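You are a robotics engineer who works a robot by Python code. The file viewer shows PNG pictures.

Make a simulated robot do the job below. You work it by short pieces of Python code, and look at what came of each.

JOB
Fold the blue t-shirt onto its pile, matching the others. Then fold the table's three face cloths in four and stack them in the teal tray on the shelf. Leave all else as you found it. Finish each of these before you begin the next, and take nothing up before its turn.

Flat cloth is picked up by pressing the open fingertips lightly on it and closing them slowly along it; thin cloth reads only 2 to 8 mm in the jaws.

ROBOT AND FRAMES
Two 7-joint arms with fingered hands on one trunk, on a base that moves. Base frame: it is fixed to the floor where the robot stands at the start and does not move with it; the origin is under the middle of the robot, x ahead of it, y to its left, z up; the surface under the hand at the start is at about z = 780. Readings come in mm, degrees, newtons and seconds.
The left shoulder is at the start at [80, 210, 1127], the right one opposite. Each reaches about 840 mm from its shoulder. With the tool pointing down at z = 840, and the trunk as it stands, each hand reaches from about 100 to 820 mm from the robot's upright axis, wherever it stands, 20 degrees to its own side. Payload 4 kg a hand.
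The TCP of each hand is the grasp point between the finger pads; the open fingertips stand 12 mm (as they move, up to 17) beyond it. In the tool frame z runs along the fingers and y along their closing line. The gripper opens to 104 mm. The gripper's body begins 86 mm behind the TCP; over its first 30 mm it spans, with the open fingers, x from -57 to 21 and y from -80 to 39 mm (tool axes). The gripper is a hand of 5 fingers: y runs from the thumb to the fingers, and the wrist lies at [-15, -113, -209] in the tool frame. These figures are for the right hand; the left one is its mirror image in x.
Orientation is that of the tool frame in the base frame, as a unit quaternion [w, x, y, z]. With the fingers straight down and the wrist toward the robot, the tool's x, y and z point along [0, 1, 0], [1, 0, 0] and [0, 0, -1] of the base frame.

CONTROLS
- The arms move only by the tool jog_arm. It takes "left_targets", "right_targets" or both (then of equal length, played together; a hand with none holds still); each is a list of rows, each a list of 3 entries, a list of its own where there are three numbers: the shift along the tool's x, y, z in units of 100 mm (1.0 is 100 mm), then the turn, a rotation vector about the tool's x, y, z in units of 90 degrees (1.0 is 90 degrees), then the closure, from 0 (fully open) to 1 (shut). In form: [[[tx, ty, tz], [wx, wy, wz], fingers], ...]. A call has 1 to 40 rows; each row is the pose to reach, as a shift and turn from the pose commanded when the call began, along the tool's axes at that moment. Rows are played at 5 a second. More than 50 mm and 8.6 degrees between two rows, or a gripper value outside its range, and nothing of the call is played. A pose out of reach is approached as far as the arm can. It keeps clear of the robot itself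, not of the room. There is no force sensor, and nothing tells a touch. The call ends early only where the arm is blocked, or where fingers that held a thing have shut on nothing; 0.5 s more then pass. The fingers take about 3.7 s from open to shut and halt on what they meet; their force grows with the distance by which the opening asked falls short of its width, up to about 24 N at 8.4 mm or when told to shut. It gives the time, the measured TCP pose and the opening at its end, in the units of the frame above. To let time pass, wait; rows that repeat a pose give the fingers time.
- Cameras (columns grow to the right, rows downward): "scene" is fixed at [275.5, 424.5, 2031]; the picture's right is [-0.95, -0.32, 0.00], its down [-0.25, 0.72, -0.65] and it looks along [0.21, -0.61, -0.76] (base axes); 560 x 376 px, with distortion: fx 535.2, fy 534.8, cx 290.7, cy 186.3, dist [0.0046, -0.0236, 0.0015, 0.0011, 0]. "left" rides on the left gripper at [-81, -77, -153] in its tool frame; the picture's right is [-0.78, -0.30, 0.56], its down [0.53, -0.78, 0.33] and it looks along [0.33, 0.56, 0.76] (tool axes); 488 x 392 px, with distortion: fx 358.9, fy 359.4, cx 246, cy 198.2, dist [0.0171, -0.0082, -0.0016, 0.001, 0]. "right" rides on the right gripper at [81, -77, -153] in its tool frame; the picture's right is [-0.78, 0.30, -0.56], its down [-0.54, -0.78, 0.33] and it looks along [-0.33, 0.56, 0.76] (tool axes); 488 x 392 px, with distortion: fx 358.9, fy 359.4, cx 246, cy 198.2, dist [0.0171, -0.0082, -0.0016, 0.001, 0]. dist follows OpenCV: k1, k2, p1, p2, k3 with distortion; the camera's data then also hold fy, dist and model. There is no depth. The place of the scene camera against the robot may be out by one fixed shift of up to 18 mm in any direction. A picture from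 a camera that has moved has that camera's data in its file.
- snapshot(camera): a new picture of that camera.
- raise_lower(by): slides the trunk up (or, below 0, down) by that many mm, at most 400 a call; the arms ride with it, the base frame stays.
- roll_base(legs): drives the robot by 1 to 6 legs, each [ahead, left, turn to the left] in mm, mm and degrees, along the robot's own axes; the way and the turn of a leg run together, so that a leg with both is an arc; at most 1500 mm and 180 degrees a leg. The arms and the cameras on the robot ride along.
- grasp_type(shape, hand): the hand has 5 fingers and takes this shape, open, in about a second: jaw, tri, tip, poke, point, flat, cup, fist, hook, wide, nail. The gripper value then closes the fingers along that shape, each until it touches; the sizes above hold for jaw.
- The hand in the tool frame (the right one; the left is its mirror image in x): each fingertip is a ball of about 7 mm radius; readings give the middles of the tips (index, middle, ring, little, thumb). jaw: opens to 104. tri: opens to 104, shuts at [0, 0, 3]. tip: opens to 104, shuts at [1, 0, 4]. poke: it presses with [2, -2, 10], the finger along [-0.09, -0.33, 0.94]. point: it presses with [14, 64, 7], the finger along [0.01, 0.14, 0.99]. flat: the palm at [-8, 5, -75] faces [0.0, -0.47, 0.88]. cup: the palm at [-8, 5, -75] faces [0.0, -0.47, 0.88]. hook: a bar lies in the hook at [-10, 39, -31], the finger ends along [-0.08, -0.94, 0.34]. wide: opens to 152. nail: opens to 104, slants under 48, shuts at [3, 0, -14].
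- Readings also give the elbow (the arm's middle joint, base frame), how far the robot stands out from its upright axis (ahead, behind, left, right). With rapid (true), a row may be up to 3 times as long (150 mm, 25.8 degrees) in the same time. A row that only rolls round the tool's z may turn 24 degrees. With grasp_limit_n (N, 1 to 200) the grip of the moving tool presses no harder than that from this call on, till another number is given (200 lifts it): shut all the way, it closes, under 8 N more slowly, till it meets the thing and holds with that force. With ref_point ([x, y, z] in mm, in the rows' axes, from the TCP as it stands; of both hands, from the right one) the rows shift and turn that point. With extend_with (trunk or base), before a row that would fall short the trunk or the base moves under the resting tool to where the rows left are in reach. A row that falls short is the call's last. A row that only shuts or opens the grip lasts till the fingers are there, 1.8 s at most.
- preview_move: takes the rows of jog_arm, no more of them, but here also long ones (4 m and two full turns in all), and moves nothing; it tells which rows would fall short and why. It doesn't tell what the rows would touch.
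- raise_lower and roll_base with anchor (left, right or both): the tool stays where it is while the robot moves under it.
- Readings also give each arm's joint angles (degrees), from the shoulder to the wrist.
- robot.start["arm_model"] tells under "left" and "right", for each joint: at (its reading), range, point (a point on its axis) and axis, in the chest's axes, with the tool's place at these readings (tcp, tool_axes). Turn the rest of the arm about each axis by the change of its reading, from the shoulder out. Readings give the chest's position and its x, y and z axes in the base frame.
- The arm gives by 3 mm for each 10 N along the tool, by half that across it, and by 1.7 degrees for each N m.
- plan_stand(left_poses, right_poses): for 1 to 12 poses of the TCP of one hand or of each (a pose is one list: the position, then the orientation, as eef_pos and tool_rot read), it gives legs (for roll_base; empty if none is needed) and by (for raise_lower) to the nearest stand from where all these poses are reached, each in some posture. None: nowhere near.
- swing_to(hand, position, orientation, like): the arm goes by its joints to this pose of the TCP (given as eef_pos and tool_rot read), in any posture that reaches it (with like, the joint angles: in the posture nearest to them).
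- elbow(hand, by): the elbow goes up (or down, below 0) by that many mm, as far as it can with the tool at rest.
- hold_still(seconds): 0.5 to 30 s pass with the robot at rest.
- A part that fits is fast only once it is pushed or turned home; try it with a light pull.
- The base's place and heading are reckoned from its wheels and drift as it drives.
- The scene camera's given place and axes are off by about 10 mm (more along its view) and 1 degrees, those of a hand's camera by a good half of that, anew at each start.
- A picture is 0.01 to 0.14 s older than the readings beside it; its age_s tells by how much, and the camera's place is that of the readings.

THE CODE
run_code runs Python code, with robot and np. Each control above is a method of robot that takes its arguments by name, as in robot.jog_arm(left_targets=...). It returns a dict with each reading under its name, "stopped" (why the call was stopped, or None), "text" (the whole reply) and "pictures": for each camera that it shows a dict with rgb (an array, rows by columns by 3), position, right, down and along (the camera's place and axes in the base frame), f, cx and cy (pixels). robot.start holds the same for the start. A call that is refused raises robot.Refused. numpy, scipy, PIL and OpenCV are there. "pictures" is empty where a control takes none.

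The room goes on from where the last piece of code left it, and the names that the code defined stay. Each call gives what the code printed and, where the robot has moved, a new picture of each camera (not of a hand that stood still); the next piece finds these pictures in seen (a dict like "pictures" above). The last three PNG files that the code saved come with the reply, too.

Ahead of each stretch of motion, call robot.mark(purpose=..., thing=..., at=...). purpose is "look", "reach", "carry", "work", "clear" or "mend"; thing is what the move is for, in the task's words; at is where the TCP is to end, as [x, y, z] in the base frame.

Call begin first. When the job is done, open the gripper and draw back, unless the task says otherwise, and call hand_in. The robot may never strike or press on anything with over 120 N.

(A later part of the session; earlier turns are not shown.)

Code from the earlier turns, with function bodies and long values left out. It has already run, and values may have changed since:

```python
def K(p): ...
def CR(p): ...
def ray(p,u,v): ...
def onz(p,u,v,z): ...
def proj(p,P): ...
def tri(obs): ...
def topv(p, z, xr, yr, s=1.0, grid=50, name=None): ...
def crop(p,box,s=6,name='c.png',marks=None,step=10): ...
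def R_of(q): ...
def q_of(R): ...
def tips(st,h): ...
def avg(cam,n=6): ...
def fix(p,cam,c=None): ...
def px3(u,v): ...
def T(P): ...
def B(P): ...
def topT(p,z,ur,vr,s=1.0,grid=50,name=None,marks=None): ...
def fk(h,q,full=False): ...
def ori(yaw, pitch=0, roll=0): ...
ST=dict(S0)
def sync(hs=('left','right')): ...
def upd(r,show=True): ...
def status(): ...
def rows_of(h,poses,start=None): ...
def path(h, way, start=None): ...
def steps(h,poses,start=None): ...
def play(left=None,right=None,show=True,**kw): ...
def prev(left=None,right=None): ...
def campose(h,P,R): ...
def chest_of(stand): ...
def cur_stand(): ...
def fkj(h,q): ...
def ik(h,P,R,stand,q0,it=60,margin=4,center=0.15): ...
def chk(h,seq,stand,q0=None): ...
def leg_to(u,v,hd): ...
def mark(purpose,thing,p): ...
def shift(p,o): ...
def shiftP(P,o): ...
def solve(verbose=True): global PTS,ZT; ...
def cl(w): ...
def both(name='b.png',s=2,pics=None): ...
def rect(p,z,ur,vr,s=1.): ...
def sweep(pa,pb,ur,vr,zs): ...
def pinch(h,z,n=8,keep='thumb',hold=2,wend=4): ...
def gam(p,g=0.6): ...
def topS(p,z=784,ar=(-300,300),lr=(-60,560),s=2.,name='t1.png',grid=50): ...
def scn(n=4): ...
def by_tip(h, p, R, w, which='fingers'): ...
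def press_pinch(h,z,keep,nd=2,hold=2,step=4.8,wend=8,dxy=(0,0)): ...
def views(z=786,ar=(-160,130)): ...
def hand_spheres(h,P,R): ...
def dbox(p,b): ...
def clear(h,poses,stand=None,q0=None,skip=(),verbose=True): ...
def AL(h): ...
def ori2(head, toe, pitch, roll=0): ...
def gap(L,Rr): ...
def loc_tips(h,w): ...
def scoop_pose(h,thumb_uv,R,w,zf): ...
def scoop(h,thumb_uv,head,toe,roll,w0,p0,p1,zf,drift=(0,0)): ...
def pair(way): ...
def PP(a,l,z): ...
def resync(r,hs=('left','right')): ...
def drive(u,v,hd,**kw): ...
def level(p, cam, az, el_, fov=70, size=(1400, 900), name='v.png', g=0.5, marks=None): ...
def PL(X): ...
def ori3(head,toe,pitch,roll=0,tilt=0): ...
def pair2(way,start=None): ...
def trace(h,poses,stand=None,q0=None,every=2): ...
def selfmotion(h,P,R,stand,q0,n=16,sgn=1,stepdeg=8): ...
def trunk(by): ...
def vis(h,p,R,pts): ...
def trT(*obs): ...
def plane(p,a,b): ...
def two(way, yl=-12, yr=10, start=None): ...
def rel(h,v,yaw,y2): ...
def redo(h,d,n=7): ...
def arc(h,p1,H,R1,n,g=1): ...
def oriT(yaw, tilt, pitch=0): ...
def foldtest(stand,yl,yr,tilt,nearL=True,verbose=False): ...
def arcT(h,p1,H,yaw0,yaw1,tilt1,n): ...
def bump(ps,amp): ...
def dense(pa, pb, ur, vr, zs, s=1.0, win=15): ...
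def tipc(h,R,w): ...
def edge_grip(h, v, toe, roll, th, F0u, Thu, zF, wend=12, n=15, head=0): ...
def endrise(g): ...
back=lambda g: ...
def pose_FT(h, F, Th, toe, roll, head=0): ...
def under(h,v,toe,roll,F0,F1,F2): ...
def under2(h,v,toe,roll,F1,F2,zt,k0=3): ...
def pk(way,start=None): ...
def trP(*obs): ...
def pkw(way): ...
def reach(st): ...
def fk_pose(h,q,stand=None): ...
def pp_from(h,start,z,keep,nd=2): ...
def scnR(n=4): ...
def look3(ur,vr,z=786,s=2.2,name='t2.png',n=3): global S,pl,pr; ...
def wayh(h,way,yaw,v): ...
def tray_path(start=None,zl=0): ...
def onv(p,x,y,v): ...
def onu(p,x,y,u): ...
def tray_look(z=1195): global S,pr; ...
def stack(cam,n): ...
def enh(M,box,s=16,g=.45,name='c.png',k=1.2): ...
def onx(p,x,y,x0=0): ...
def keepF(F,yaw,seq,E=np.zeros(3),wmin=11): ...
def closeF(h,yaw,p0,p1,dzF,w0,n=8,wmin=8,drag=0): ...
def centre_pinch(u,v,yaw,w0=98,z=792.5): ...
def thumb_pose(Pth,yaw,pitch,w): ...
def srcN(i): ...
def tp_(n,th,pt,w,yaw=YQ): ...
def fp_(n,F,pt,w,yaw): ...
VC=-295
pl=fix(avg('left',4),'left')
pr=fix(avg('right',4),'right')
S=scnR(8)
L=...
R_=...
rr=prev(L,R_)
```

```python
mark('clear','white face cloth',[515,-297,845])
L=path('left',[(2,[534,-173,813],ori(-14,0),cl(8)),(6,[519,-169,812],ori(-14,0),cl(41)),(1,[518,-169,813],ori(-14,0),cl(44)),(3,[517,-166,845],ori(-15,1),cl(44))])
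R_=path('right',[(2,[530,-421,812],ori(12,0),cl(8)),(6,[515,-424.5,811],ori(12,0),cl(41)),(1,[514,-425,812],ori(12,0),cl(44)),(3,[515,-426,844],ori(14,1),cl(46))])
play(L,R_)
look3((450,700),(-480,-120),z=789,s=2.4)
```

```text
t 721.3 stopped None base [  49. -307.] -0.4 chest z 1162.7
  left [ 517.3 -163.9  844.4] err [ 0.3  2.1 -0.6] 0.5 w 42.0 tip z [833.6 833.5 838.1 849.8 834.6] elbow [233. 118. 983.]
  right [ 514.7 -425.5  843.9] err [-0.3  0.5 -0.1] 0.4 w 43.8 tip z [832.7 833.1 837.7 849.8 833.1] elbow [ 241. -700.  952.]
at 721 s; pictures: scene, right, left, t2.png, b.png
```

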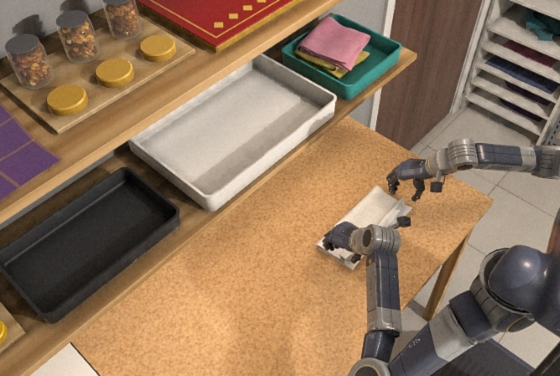

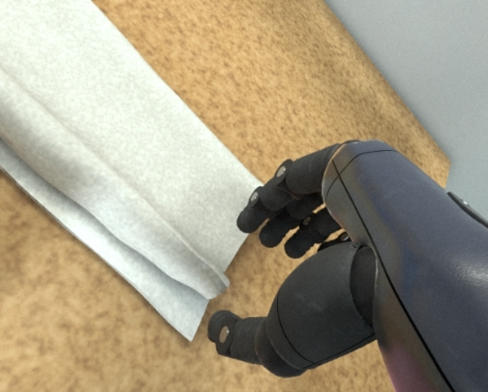

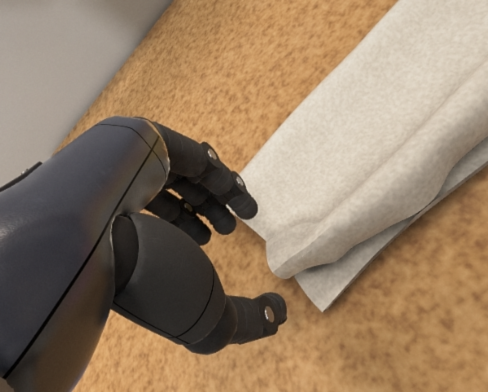

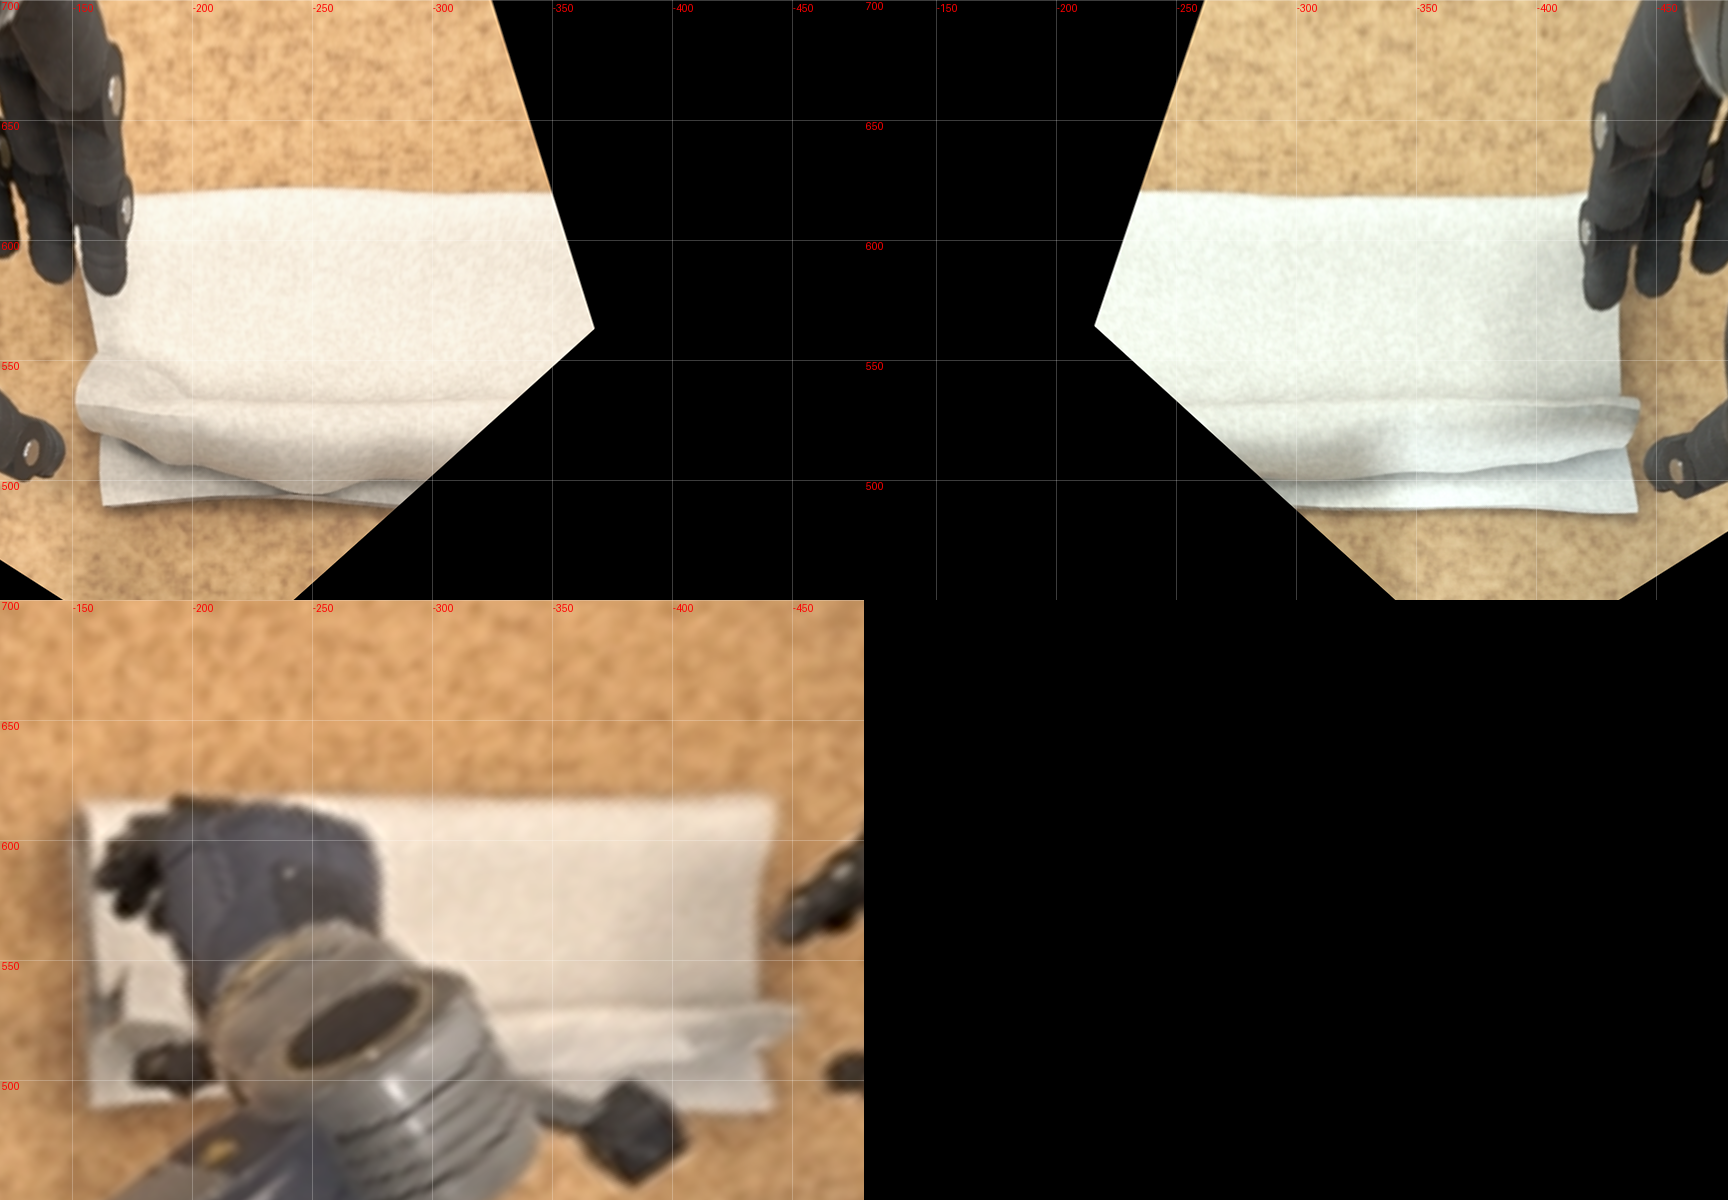

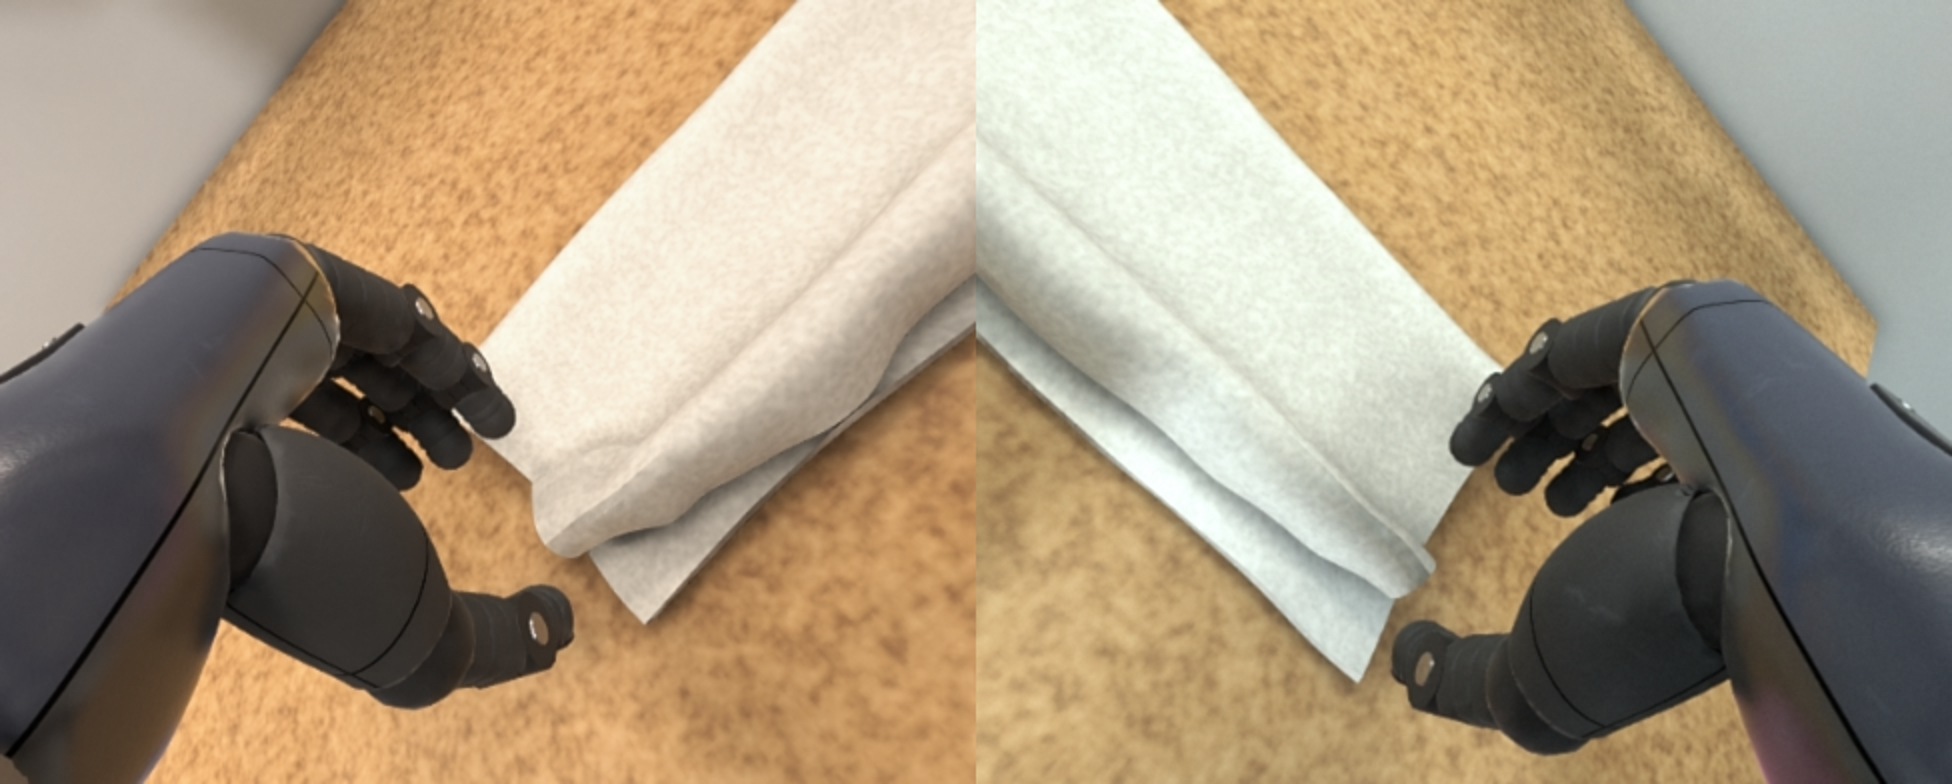

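```python
L=path('left',[(4,[521,-179,812],ori(-8,0),cl(36)),(2,[521,-179,803.5],ori(-8,0),cl(34))])
R_=path('right',[(4,[521,-418,812],ori(8,0),cl(36)),(2,[521,-418,803],ori(8,0),cl(34))])
L=L+pp_from('left',L[-1],803.5,'mid',nd=1); R_=R_+pp_from('right',R_[-1],803,'mid',nd=1)
print(steps('left',L),steps('right',R_),gap(L,R_))
mark('mend','white face cloth',[521,-298,803])
play(L,R_)
look3((450,700),(-480,-120),z=789,s=2.4)
```

```text
(np.float64(12.0), np.float64(1.8)) (np.float64(11.2), np.float64(1.5)) (34, 3, 10, 10)
t 725.7 stopped None base [  49. -307.] -0.4 chest z 1162.8
  left [ 521.4 -177.2  802.7] err [ 0.4  1.8 -0.8] 0.6 w 7.0 tip z [792.6 792.3 796.6 807.7 795.8] elbow [235.  94. 958.]
  right [ 520.6 -418.1  803.6] err [-0.4 -0.1  0.6] 0.2 w 6.1 tip z [792.9 793.6 796.6 808.7 796.6] elbow [ 235. -681.  934.]
at 726 s; pictures: scene, right, left, t2.png, b.png
```

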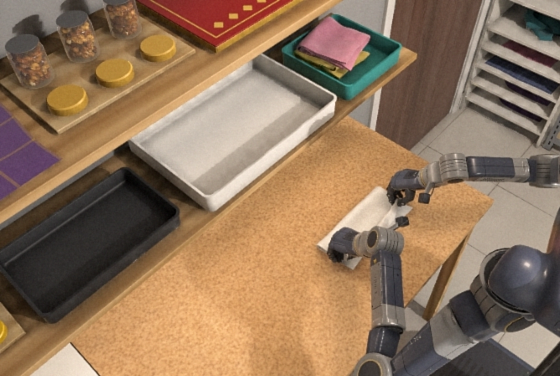

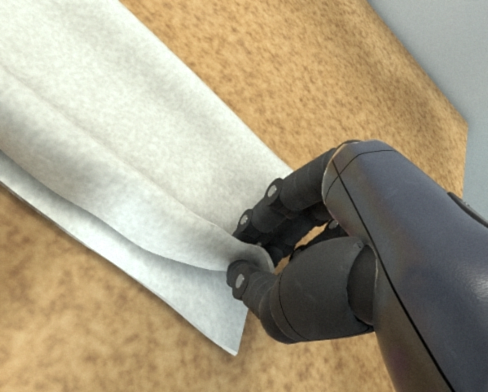

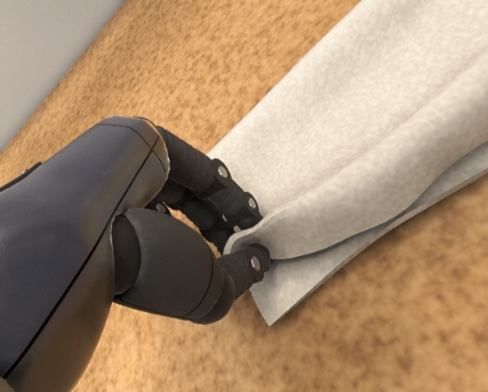

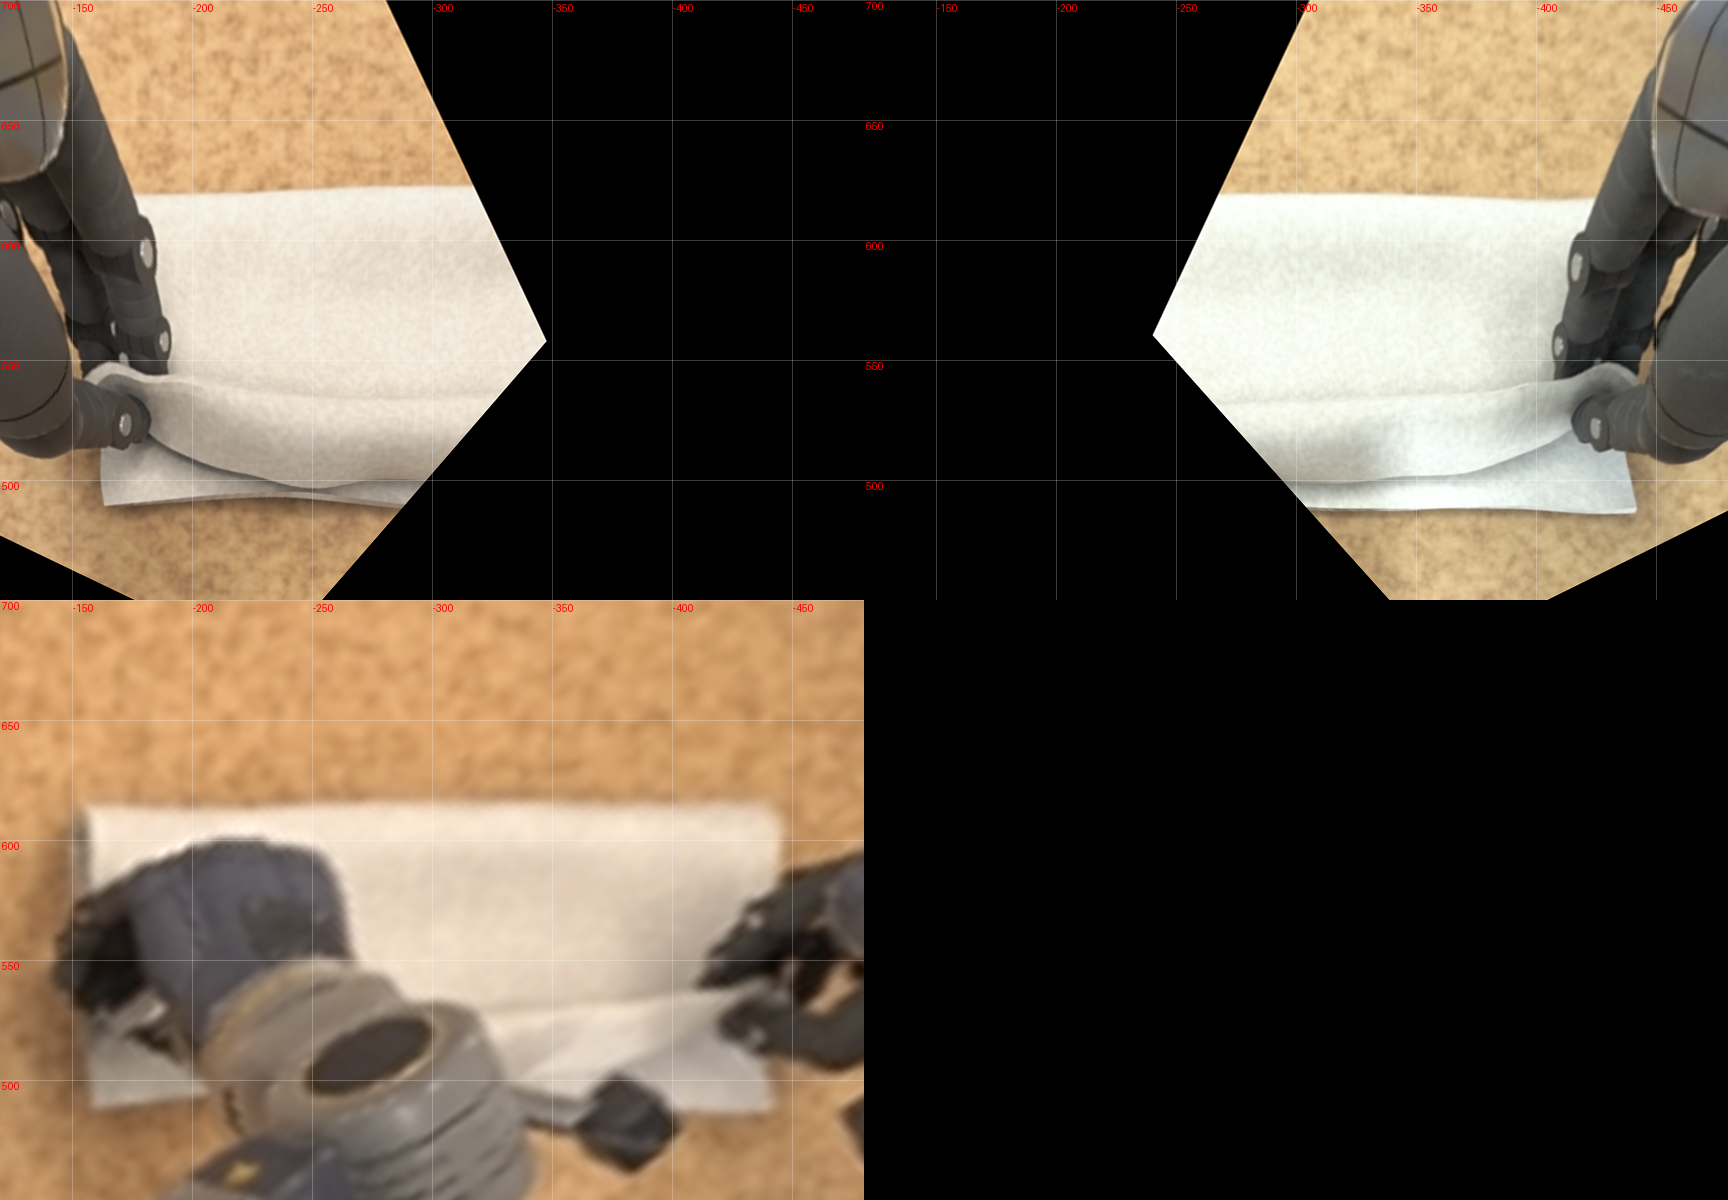

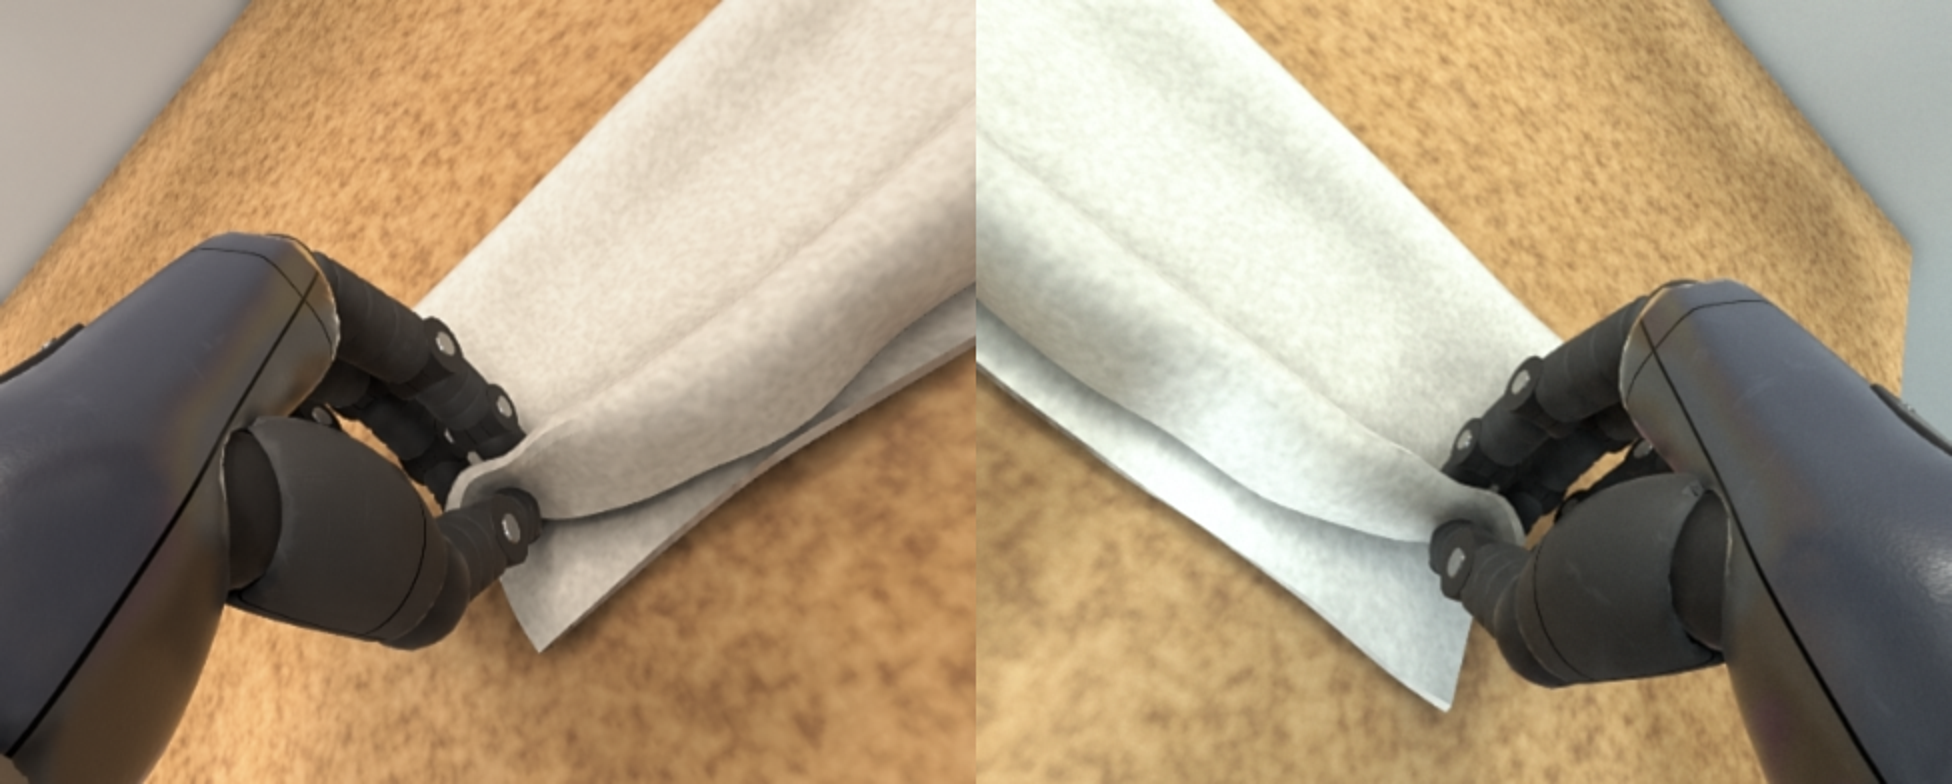

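```python
L=path('left',[(3,[516,-178,826],ori(-9,-5),1),(4,[490,-178,828],ori(-10,-12),1)])
R_=path('right',[(3,[516,-420,826],ori(9,-5),1),(4,[488,-420,827],ori(10,-12),1)])
L2=path('left',[(2,[490,-178,814],ori(-10,-12),1),(5,[521,-180,807],ori(-10,-12),1)],start=L[-1])
R2=path('right',[(2,[488,-420,813],ori(10,-12),1),(5,[519,-418,806],ori(10,-12),1)],start=R_[-1])
print(steps('left',L+L2),steps('right',R_+R2),gap(L+L2,R_+R2)); rr=prev(L+L2,R_+R2)
if 'every row' in rr['text']:
    mark('mend','white face cloth',[520,-299,807])
    play(L,R_)
    look3((430,680),(-480,-120),z=789,s=2.4)
```

```text
(np.float64(10.8), np.float64(1.8)) (np.float64(11.2), np.float64(1.8)) (28, 12, 10, 10)
every row is in reach
left fingertips at the last pose, as now bent (base frame): [[420.0, -375.0, 800.0], [426.0, -358.0, 802.0], [433.0, -344.0, 805.0], [445.0, -332.0, 817.0], [410.0, -364.0, 807.0]]
right fingertips at the last pose, as now bent (base frame): [[332.0, -580.0, 800.0], [325.0, -597.0, 801.0], [319.0, -613.0, 805.0], [320.0, -629.0, 816.0], [317.0, -582.0, 807.0]]
t 727.9 stopped None base [  49. -307.] -0.4 chest z 1163.6
  left [ 490.8 -176.6  827.1] err [ 0.8  1.4 -0.9] 0.4 w 4.3 tip z [814.2 815.  819.4 830.  819.9] elbow [268.  96. 981.]
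  right [ 488.  -420.3  827.8] err [-0.  -0.3  0.8] 0.2 w 5.0 tip z [813.8 816.  819.8 831.3 821.9] elbow [ 268. -683.  955.]
at 728 s; pictures: scene, right, left, t2.png, b.png
```

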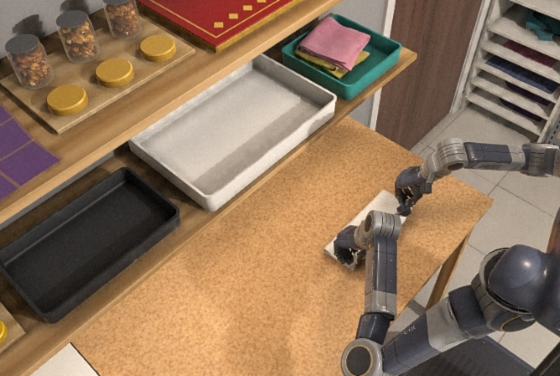

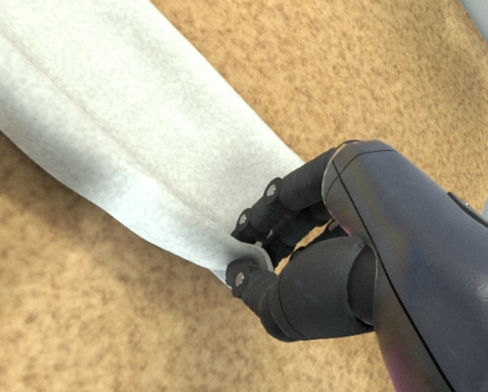

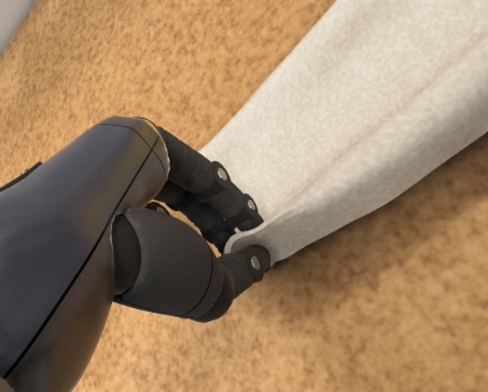

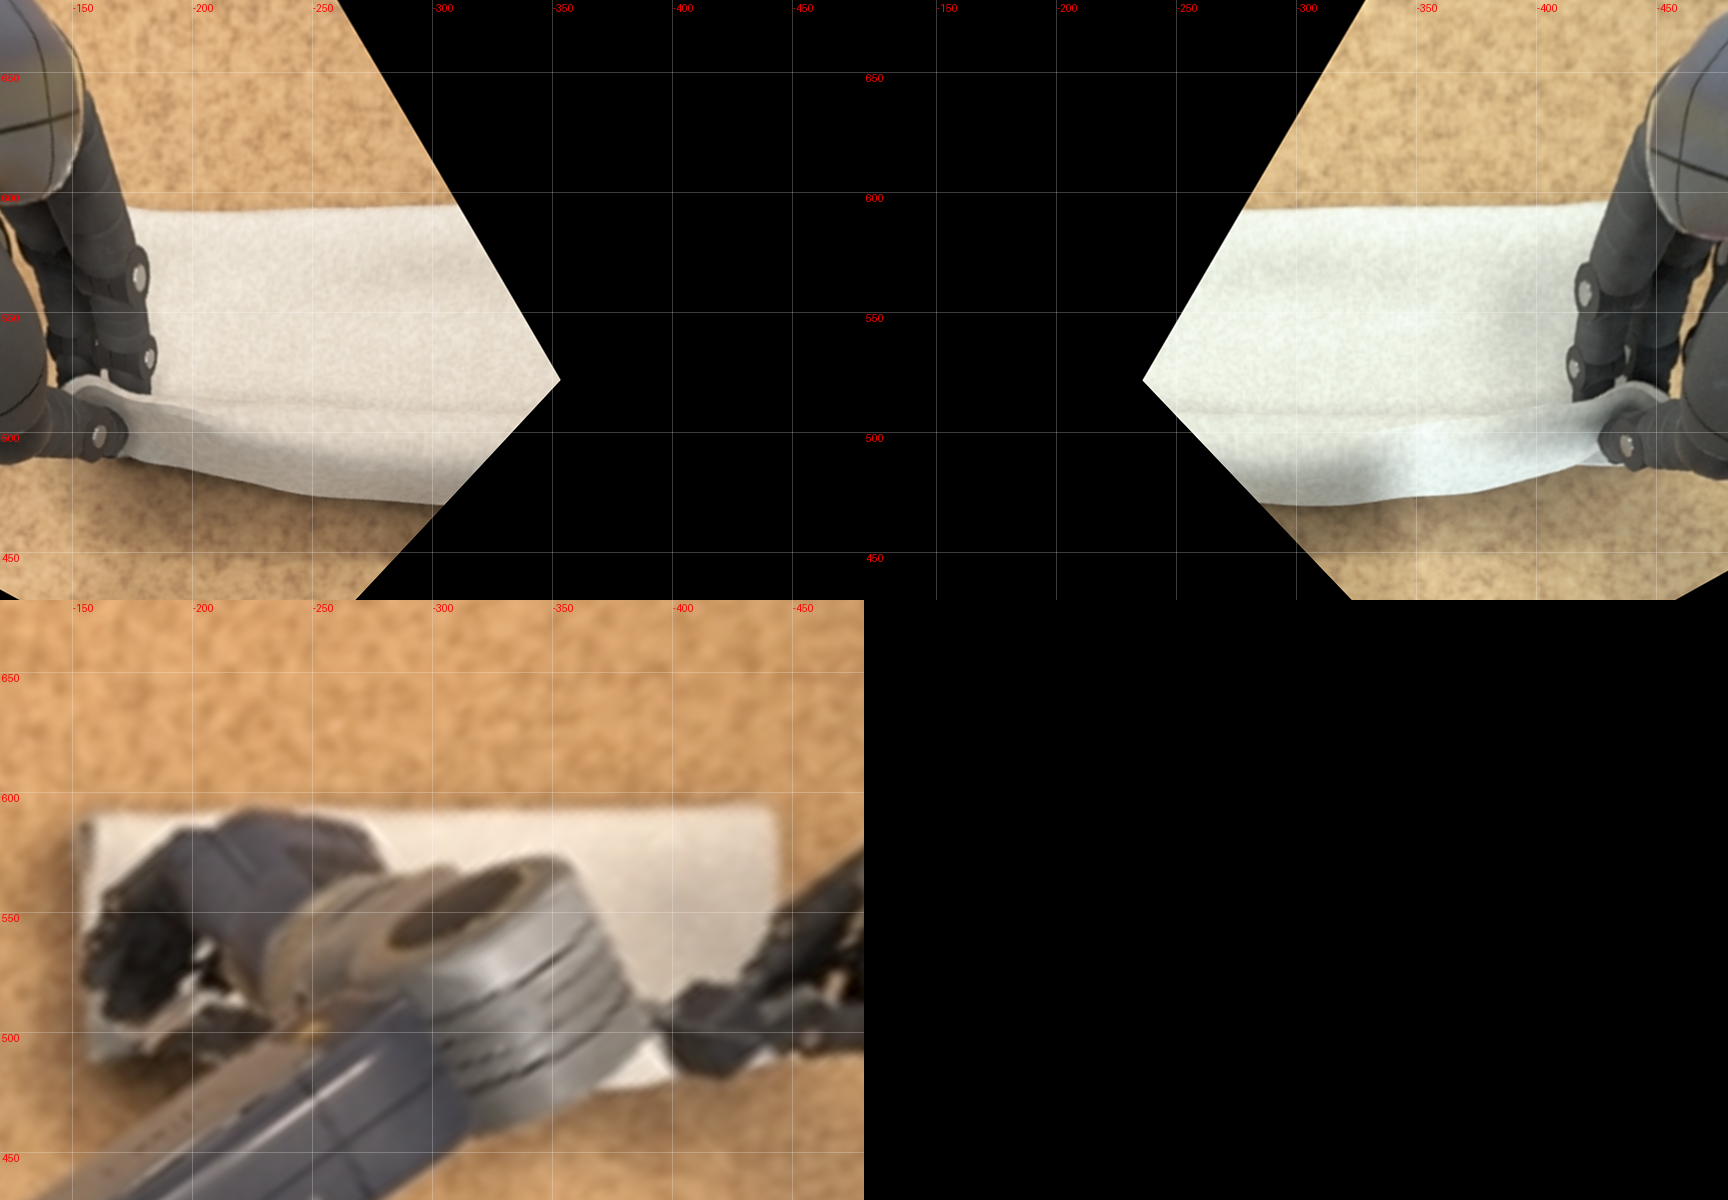

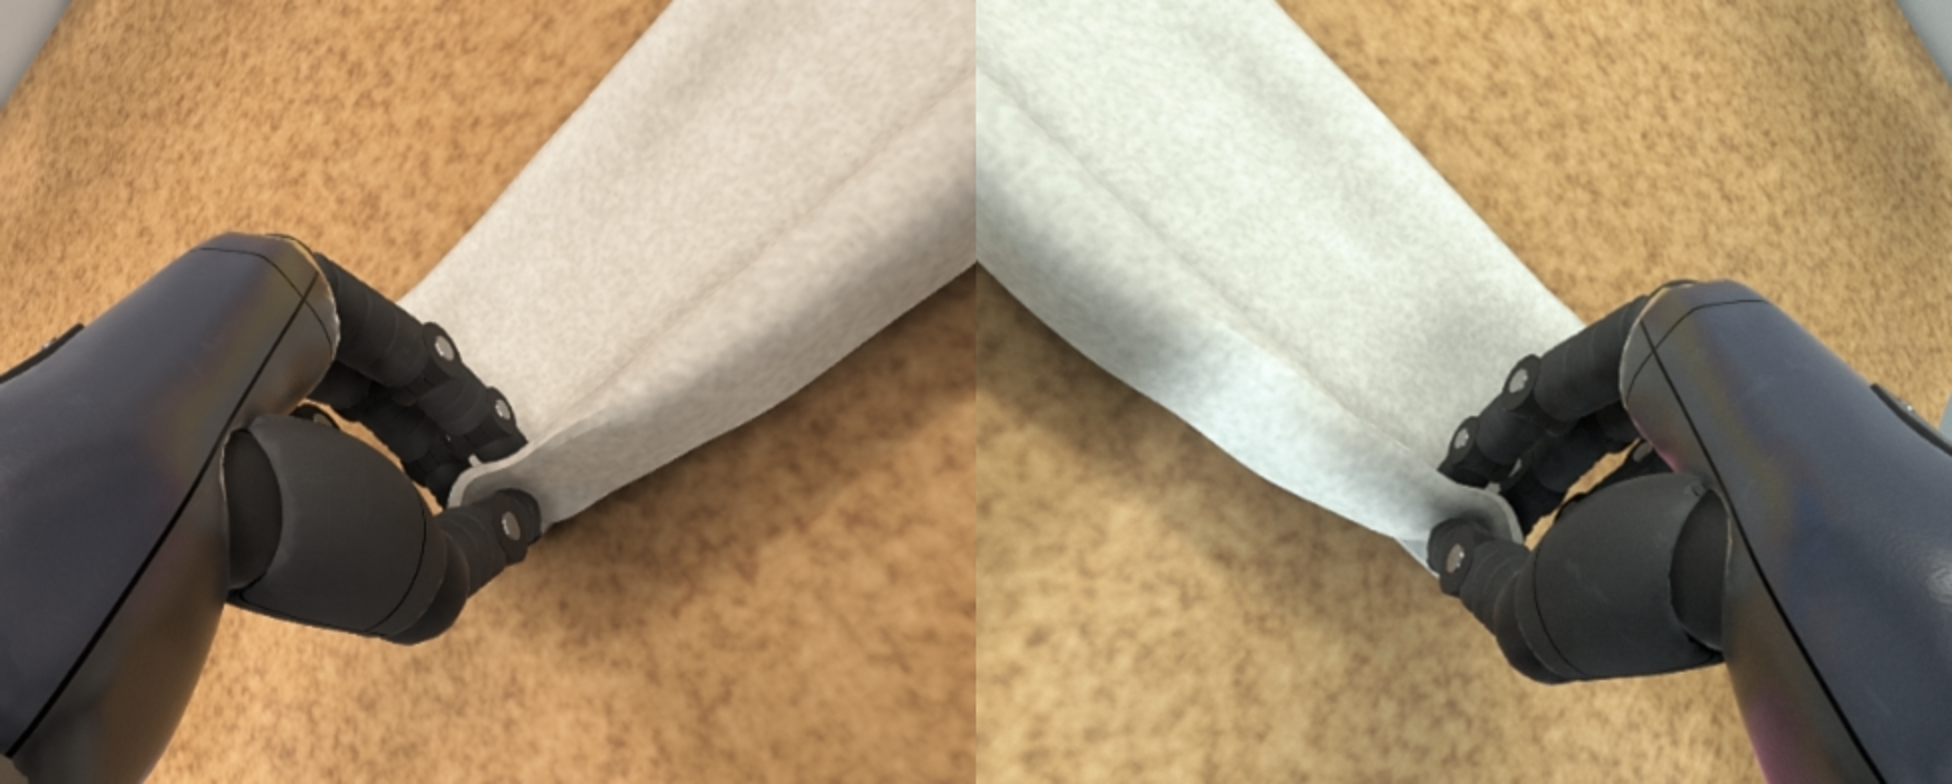

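```python
L2=path('left',[(2,[490,-178,812],ori(-10,-12),1),(3,[509,-179,811],ori(-10,-12),1),(3,[523,-181,806],ori(-10,-12),1)])
R2=path('right',[(2,[488,-420,811],ori(10,-12),1),(3,[507,-419,810],ori(10,-12),1),(3,[521,-418,805],ori(10,-12),1)])
play(L2,R2)
look3((430,680),(-480,-120),z=789,s=2.4)
```

```text
t 730.2 stopped None base [  49. -307.] -0.4 chest z 1163.5
  left [ 523.4 -179.1  805.2] err [ 0.4  1.9 -0.8] 0.3 w 4.3 tip z [792.3 794.3 797.5 808.2 798. ] elbow [281.  86. 982.]
  right [ 520.9 -418.3  805.5] err [-0.1 -0.3  0.5] 0.2 w 1.3 tip z [790.9 794.5 797.5 809.7 797.5] elbow [ 278. -674.  956.]
at 730 s; pictures: scene, right, left, t2.png, b.png
```

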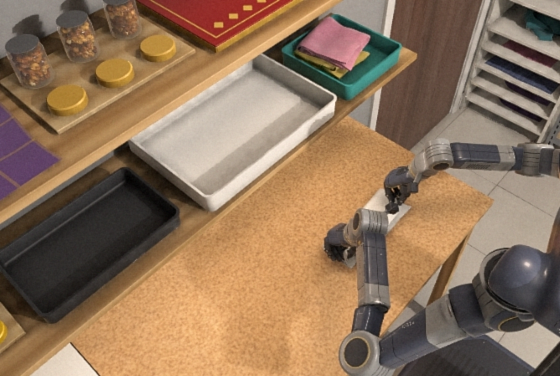

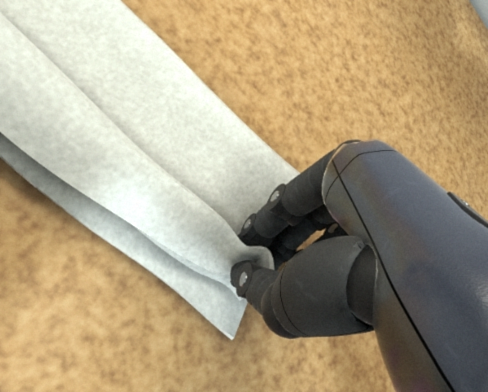

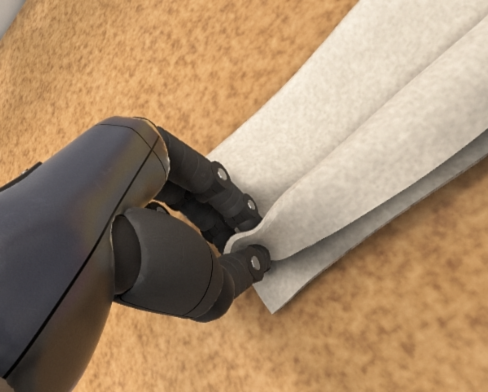

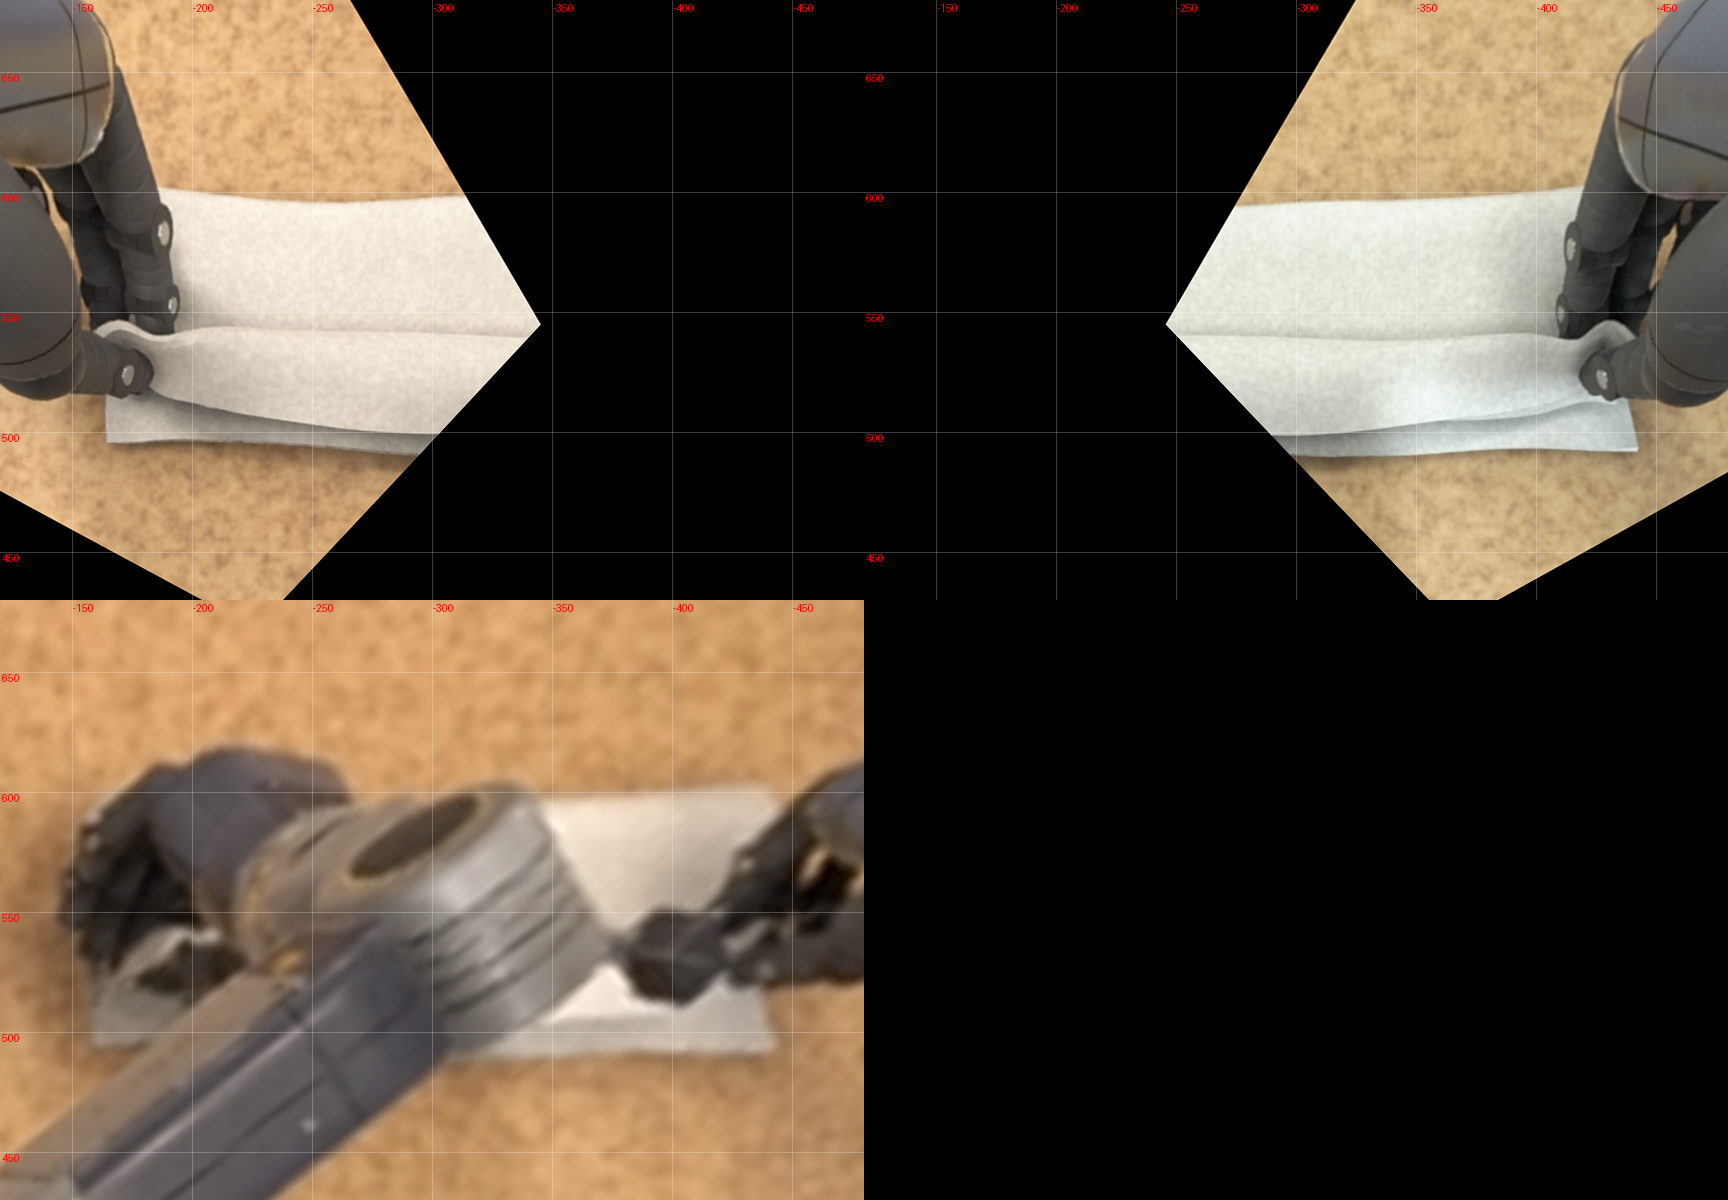

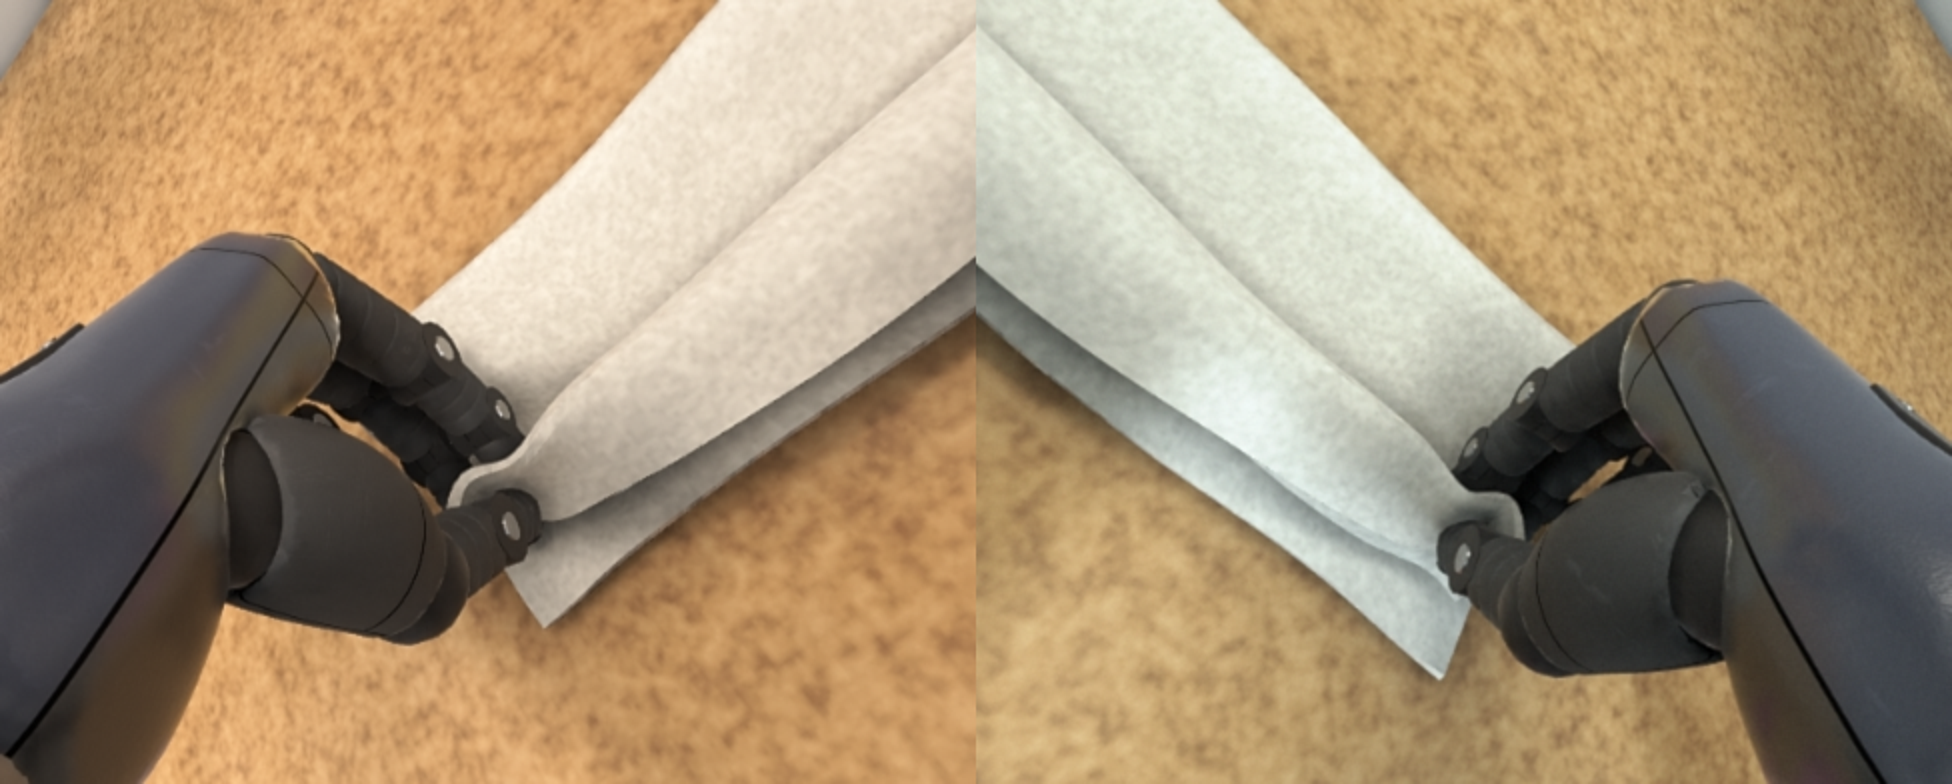

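```python
L=path('left',[(3,[545,-179,845],ori(-10,-8),1),(5,[612,-179,872],ori(-11,-4),1),(4,[570,-179,853],ori(-11,-10),1),(4,[531,-179,823],ori(-10,-17),1),(3,[537,-180,809],ori(-10,-19),1)])
R_=path('right',[(3,[543,-419,844],ori(10,-8),1),(5,[610,-419,871],ori(11,-4),1),(4,[567,-419,852],ori(11,-10),1),(4,[528,-419,822],ori(10,-17),1),(3,[534,-418,808],ori(10,-19),1)])
print(steps('left',L),steps('right',R_),gap(L,R_)); clear('left',L); clear('right',R_); rr=prev(L,R_)
if 'every row' in rr['text']:
    mark('mend','white face cloth',[535,-299,808])
    play(L,R_)
    look3((430,680),(-480,-120),z=789,s=2.4)
```

```text
(np.float64(19.1), np.float64(1.8)) (np.float64(19.0), np.float64(1.8)) (20, 18, 10, 10)
left ik err 0.0 {'table': (20, 18, 0)} q [ 39.  66. -91.  90.  54. -76.  44.]
right ik err 0.0 {'table': (19, 18, 0)} q [ 35.  66. -91.  89.  53. -76.  46.]
every row is in reach
left fingertips at the last pose, as now bent (base frame): [[433.0, -381.0, 801.0], [440.0, -365.0, 803.0], [446.0, -349.0, 807.0], [460.0, -338.0, 818.0], [424.0, -369.0, 809.0]]
right fingertips at the last pose, as now bent (base frame): [[344.0, -589.0, 799.0], [336.0, -604.0, 803.0], [330.0, -619.0, 807.0], [332.0, -634.0, 818.0], [332.0, -591.0, 807.0]]
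t 734.4 stopped None base [  49. -307.] -0.4 chest z 1162.7
  left [ 538.2 -178.   808. ] err [ 1.2  2.  -1. ] 0.7 w 3.6 tip z [793.6 796.2 799.9 810.7 802.3] elbow [310.  74. 996.]
  right [ 533.5 -418.2  808.8] err [-0.5 -0.2  0.8] 0.2 w 1.3 tip z [793.6 797.1 800.5 812.1 801.1] elbow [ 309. -665.  975.]
at 734 s; pictures: scene, right, left, t2.png, b.png
```

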